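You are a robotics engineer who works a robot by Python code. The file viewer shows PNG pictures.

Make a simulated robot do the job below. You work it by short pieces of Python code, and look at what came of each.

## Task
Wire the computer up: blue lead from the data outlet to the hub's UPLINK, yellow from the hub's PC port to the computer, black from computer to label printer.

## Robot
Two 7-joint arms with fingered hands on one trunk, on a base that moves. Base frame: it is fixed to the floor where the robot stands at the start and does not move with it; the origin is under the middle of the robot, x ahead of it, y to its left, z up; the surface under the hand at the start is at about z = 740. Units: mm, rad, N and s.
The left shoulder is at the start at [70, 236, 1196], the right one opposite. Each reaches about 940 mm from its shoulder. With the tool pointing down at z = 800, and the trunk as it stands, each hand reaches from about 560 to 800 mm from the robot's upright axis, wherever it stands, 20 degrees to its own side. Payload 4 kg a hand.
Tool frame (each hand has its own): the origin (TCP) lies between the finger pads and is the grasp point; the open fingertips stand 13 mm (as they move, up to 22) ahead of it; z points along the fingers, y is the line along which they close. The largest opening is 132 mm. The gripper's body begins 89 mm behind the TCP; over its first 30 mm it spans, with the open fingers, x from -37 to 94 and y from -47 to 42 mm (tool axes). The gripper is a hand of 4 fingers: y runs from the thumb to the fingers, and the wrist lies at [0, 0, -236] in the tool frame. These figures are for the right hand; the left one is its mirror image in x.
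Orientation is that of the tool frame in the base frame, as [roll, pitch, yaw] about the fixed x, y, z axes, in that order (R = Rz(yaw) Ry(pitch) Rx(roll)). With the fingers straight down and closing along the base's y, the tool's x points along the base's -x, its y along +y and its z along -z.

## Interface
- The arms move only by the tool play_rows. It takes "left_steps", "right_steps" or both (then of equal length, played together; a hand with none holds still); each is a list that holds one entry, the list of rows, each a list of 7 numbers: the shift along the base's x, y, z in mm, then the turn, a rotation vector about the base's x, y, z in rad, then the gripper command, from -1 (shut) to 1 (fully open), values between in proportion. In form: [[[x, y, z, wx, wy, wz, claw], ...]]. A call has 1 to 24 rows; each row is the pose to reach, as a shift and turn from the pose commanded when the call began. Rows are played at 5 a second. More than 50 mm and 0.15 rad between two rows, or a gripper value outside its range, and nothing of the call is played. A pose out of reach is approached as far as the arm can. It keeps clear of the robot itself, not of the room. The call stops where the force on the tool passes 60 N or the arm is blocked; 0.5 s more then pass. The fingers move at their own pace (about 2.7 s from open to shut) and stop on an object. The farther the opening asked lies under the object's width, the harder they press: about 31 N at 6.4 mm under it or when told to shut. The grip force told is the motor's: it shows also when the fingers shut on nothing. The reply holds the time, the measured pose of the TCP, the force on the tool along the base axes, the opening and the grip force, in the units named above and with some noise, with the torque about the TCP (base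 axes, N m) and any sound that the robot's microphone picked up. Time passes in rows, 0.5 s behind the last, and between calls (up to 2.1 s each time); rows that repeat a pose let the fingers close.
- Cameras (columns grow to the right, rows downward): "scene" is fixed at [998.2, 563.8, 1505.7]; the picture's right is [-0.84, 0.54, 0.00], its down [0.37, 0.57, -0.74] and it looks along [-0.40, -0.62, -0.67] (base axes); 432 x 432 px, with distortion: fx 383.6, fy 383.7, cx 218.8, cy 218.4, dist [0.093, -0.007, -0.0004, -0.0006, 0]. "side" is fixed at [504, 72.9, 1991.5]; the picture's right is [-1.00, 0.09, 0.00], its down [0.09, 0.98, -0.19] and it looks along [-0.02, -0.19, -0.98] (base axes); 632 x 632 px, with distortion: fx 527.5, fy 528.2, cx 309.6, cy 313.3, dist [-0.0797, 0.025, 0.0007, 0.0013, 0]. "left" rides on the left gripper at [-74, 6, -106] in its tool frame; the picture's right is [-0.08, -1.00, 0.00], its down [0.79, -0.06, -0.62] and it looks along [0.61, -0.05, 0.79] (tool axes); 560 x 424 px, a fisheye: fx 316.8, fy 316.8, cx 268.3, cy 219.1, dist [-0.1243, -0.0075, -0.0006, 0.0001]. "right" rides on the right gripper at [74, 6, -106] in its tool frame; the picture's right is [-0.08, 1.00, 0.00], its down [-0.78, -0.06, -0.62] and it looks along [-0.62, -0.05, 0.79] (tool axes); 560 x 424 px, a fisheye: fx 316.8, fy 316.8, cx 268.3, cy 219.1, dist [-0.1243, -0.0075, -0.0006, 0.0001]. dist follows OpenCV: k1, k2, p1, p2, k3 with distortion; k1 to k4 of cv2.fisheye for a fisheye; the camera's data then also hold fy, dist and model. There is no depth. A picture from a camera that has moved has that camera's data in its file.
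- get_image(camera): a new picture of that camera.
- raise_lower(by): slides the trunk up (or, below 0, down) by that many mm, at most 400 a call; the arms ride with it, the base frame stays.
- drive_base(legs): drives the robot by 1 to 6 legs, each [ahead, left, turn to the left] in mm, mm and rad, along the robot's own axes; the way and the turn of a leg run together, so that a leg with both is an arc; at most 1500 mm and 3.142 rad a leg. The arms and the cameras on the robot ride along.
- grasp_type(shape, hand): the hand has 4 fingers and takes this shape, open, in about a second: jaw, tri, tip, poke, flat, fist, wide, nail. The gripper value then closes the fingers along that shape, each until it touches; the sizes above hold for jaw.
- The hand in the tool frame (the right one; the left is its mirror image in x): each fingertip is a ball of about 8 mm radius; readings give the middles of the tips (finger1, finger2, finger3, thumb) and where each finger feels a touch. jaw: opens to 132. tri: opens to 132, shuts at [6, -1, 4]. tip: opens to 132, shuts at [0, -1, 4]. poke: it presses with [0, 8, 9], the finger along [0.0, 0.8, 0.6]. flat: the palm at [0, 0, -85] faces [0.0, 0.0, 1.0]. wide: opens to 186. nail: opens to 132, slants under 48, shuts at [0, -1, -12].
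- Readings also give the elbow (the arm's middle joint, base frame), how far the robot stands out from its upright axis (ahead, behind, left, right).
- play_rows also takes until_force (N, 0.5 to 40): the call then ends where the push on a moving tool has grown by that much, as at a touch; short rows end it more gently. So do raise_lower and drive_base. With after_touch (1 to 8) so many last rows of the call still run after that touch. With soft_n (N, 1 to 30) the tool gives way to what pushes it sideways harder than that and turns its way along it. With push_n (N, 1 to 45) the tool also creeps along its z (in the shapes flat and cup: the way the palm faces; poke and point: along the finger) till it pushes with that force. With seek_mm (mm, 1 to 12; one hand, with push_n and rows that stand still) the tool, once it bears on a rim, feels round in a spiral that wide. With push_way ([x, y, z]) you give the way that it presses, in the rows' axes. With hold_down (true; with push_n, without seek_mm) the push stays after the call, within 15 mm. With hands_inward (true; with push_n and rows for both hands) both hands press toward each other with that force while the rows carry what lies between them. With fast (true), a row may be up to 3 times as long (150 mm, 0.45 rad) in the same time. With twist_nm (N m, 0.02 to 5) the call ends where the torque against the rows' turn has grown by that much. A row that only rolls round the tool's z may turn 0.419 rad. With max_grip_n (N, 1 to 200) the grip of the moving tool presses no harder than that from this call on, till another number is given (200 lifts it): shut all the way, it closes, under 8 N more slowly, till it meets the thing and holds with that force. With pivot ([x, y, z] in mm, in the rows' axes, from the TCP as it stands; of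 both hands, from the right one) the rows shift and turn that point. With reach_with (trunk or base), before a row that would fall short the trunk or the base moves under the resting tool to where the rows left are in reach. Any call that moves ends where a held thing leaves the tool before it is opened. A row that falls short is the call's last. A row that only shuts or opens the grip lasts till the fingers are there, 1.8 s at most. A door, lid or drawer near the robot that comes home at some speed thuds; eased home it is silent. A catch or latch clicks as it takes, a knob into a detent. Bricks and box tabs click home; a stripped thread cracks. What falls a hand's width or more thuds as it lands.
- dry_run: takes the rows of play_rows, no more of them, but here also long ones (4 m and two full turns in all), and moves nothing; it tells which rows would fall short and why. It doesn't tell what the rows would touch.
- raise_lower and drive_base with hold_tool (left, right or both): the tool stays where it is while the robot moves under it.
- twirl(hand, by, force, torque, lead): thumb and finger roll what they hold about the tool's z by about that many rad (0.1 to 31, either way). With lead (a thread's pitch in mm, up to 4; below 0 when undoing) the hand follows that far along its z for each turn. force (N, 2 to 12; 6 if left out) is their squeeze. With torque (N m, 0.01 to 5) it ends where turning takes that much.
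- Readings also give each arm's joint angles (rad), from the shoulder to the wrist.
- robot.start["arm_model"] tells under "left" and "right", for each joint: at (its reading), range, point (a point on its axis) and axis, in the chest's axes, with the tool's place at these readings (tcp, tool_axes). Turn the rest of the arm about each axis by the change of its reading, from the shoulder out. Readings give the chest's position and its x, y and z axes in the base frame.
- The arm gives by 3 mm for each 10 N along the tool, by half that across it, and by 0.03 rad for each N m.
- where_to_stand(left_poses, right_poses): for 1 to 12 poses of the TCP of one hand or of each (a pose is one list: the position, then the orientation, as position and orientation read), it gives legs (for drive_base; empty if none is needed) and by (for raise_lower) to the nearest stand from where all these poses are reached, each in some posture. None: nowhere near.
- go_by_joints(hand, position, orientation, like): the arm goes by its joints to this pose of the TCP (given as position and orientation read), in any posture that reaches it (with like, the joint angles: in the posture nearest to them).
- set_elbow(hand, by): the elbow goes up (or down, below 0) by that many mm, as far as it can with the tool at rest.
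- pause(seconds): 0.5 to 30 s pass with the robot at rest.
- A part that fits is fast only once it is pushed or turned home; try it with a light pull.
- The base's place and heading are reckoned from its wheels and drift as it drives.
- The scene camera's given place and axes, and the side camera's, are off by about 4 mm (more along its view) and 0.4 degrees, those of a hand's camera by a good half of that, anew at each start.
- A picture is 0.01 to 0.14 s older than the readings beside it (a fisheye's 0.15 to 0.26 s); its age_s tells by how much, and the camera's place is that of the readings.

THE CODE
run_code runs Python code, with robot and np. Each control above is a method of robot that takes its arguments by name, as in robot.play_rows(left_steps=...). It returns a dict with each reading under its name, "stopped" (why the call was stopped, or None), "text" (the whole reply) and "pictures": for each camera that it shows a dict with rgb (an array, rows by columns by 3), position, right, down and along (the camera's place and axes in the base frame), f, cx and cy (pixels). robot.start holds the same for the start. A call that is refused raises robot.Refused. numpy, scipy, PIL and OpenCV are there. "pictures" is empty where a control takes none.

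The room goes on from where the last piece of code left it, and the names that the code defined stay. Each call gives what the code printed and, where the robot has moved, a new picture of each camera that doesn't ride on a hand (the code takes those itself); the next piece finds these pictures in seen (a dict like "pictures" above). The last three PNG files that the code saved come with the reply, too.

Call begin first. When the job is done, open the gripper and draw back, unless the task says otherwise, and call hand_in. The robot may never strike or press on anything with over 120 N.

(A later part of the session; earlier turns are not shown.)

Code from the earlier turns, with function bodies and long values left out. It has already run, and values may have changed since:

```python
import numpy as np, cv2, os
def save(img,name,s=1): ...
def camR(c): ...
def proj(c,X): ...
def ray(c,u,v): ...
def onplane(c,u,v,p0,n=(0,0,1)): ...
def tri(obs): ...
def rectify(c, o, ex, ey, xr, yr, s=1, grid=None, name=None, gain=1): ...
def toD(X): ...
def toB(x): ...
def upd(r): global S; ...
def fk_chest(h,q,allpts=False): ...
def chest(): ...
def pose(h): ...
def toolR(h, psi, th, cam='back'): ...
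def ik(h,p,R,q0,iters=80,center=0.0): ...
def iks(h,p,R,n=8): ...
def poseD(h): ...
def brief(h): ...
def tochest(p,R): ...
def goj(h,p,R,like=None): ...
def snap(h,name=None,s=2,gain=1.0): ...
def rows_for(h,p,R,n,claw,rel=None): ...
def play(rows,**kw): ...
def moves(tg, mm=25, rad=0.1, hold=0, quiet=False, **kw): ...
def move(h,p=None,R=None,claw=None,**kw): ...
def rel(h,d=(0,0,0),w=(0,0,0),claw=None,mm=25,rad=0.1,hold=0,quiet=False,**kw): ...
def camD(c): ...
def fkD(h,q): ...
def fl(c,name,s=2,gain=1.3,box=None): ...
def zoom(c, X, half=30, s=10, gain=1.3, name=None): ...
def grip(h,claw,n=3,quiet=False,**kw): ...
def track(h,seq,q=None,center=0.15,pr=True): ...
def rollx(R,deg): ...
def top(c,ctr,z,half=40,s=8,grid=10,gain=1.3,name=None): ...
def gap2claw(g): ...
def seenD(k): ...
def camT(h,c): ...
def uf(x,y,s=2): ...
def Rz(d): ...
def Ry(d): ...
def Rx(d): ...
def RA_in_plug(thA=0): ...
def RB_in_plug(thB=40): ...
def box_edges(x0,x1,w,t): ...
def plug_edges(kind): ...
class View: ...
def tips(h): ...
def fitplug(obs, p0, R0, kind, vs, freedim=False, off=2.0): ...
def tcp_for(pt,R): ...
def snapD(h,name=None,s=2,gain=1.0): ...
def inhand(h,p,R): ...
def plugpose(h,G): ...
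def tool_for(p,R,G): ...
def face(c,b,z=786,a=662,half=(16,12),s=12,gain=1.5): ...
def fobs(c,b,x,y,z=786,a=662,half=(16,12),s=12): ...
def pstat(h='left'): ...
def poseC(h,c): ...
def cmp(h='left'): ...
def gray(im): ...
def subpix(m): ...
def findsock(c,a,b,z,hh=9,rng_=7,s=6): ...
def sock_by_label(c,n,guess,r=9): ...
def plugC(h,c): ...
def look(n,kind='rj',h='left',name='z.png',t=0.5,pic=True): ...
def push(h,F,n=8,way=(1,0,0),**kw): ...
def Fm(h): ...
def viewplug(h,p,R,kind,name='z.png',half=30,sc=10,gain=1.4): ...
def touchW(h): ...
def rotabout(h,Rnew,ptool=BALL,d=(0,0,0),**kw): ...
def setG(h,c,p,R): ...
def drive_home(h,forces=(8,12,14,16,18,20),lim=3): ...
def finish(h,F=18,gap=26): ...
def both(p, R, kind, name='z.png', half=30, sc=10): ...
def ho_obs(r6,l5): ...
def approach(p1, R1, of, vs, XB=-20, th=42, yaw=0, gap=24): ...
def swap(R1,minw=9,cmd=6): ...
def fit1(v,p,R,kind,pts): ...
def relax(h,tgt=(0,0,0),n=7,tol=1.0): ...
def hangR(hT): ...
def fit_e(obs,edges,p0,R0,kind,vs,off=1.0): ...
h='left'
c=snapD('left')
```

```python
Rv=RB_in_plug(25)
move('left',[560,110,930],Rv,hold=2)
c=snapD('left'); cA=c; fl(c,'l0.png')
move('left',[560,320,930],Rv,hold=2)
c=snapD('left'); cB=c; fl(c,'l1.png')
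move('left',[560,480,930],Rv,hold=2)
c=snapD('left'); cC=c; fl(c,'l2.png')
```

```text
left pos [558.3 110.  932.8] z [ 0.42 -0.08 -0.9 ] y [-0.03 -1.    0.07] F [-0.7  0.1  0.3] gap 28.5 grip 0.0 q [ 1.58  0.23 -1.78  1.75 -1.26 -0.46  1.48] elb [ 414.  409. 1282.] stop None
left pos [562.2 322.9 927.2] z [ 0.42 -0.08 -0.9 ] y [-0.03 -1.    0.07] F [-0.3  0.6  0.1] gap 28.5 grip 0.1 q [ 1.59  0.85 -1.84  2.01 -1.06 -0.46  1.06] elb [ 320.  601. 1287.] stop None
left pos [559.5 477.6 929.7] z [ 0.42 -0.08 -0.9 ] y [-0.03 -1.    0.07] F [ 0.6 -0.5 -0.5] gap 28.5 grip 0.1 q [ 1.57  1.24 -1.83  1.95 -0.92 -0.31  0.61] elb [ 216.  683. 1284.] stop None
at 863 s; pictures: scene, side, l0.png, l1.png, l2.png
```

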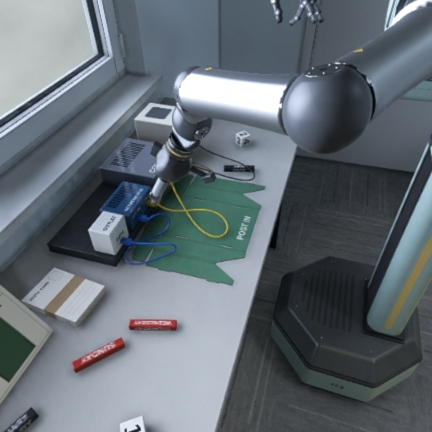

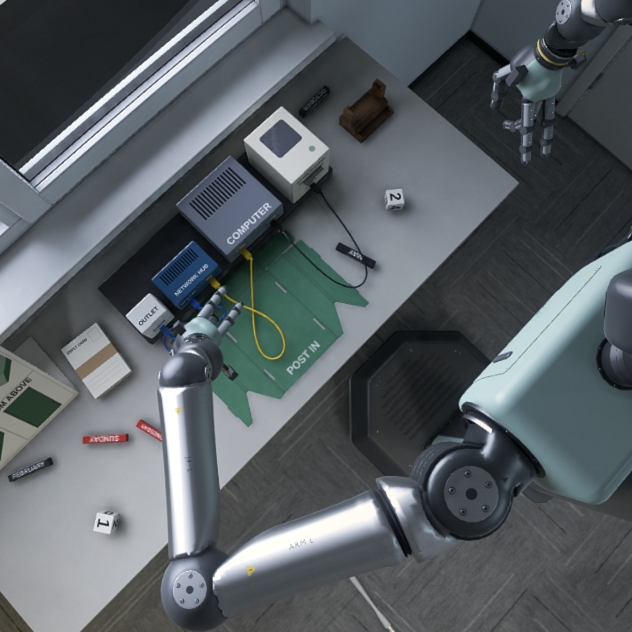

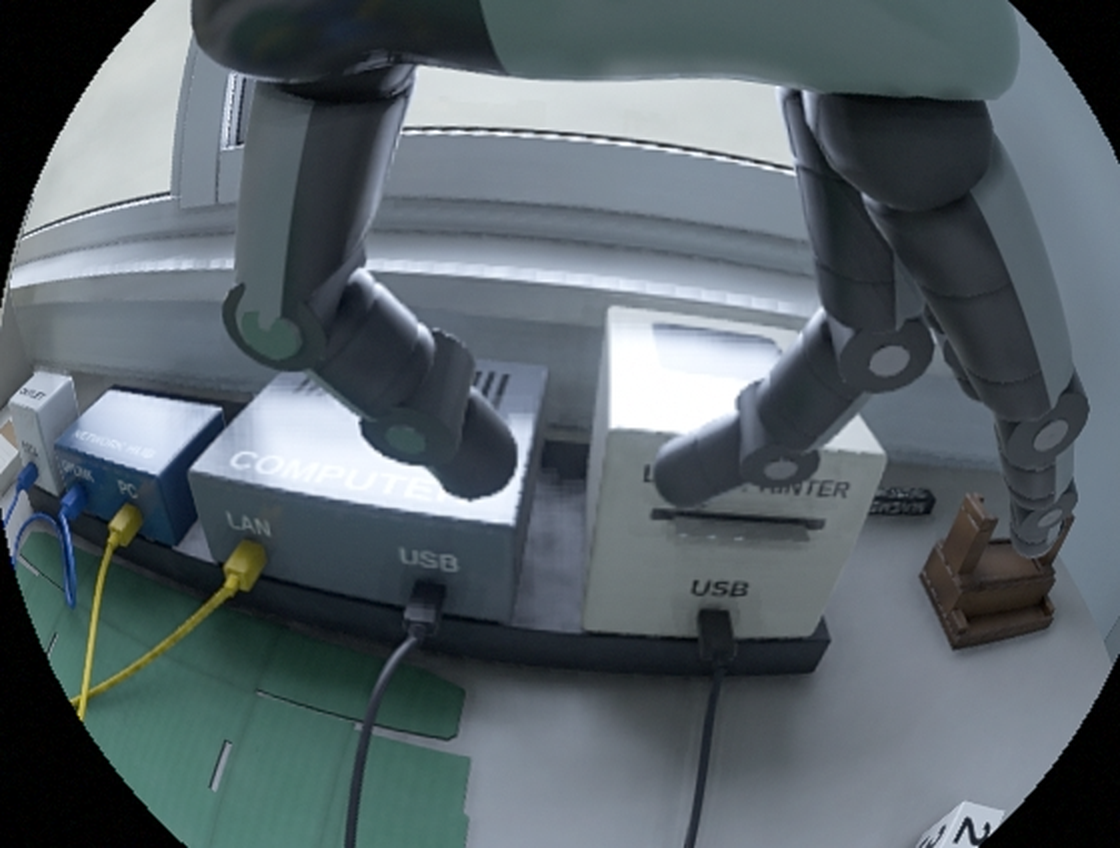

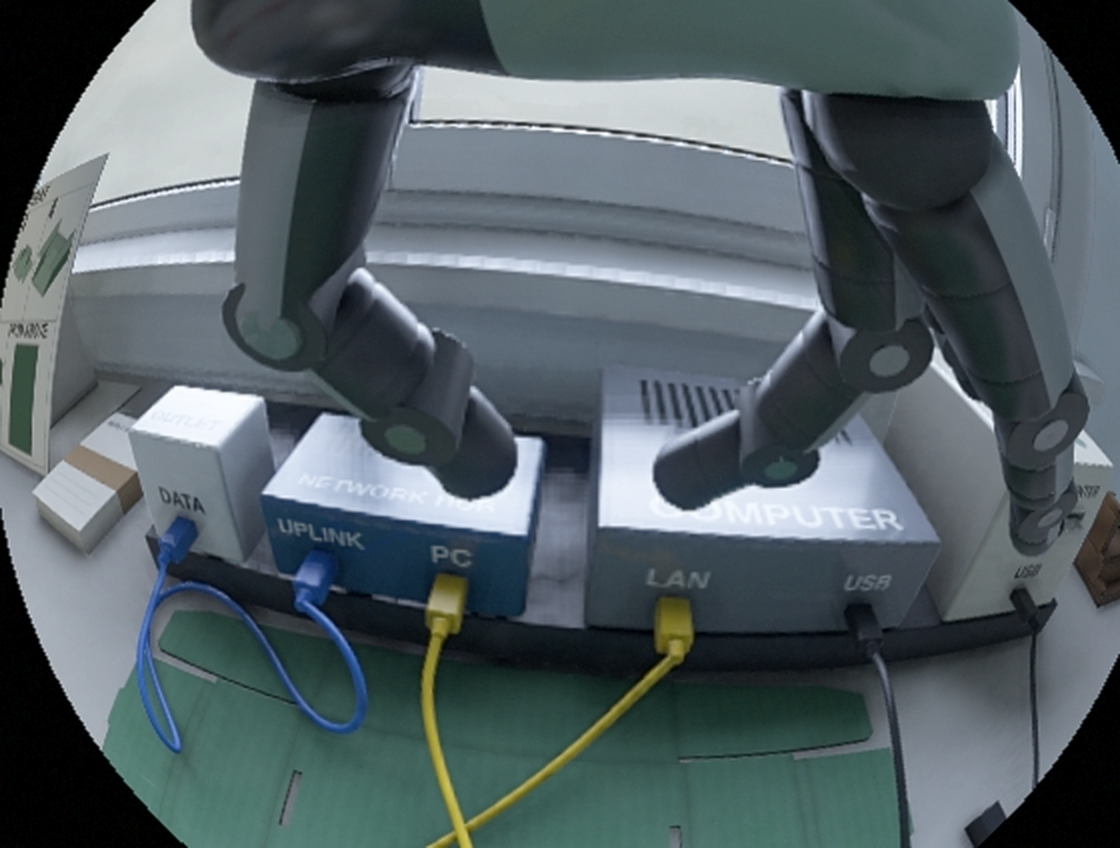

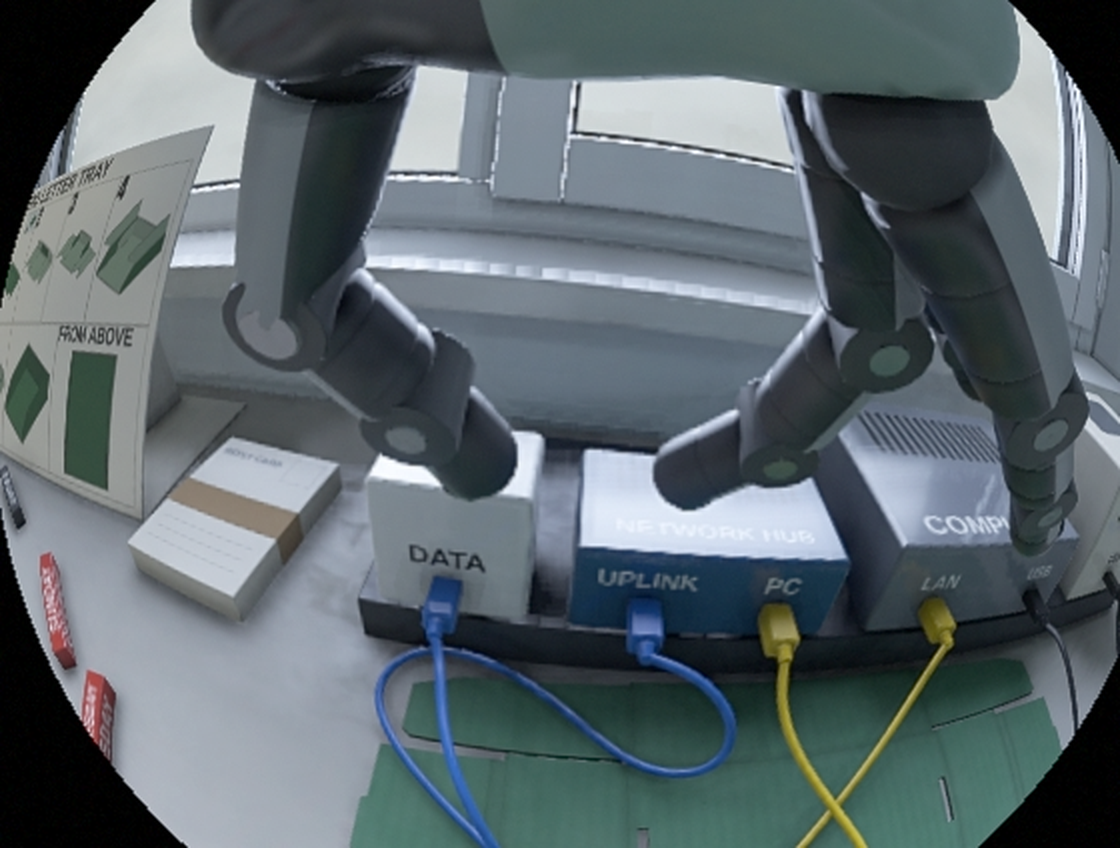

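```python
move('left',[400,520,1080],toolR('left',-20,10),claw=1.0)
grip('left',1.0,n=6,quiet=True); grip('right',1.0,n=8,quiet=True)
upd(robot.pause(seconds=2))
def gi(n):
    r=robot.get_image(camera=n); return r['pictures'][n]['rgb']
a0=robot.start['pictures']['side']['rgb']; a1=gi('side')
b0=robot.start['pictures']['scene']['rgb']; b1=gi('scene')
from PIL import Image
Image.fromarray(np.hstack([a0,a1]).astype(np.uint8)).save('cmp1.png')
Image.fromarray(np.hstack([b0,b1]).astype(np.uint8)).resize((1296,648),Image.LANCZOS).save('cmp2.png')
brief('left'); brief('right')
```

```text
left pos [ 409.1  520.3 1071.6] z [ 0.18 -0.06 -0.98] y [-0.33 -0.95  0.  ] F [-0.5  0.3  0.7] gap 131.6 grip 0.2 q [ 2.76  1.42 -2.54  2.26 -1.47  0.16  0.46] elb [ 123.  707. 1350.] stop None
left pos [ 409.7  519.6 1070.1] z [ 0.18 -0.07 -0.98] y [-0.33 -0.95  0.  ] F [-0.1  0.6  1.2] gap 131.6 grip 0.1 q [ 2.76  1.42 -2.53  2.26 -1.47  0.16  0.46] elb [ 123.  707. 1350.] stop None
right pos [ 400.7 -198.5 1130.5] z [ 0.06  0.17 -0.98] y [-0.94  0.34  0.01] F [-0.3  0.5 -0.5] gap 130.4 grip 0.1 q [ 2.6   1.23 -2.26  2.23 -1.45  0.48 -0.28] elb [ 153. -429. 1403.] stop None
at 873 s; pictures: scene, side, cmp1.png, cmp2.png
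```

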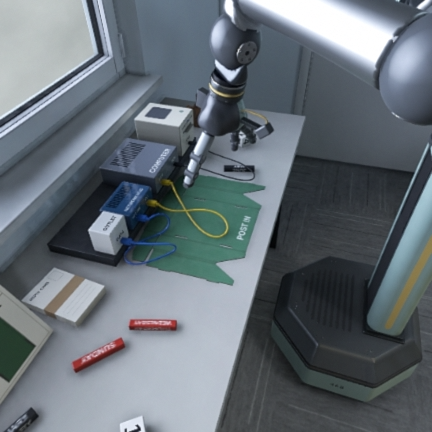

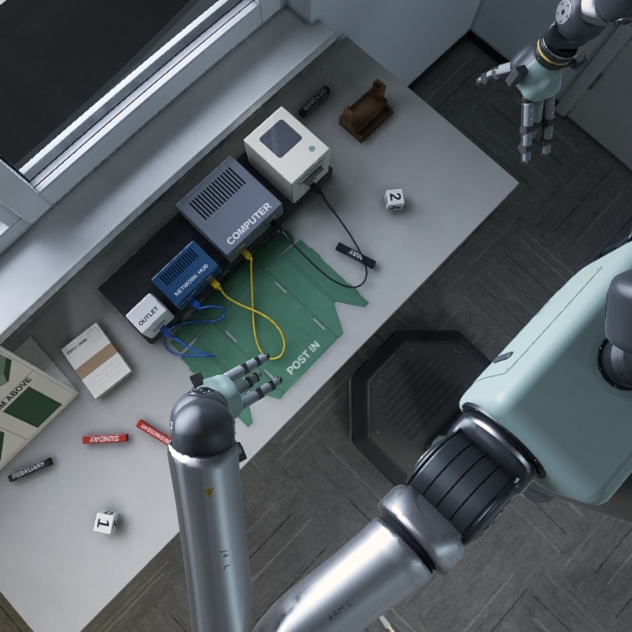

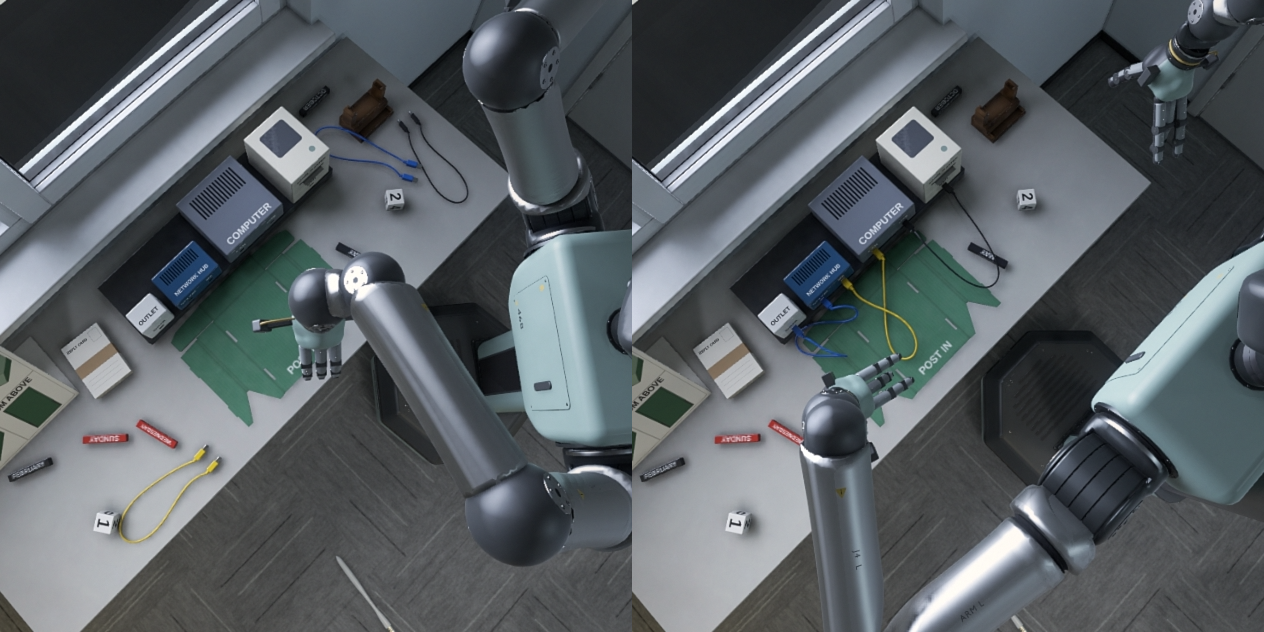

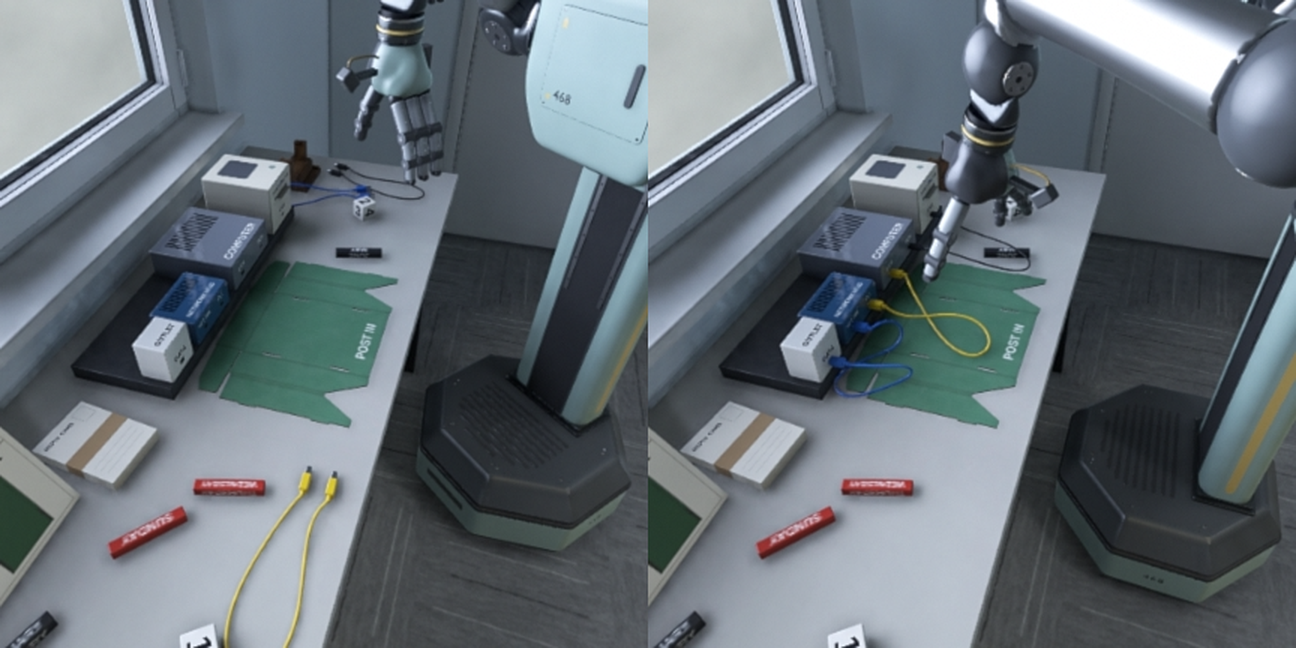

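Request:
hand_in()

```text
Handed in.
```

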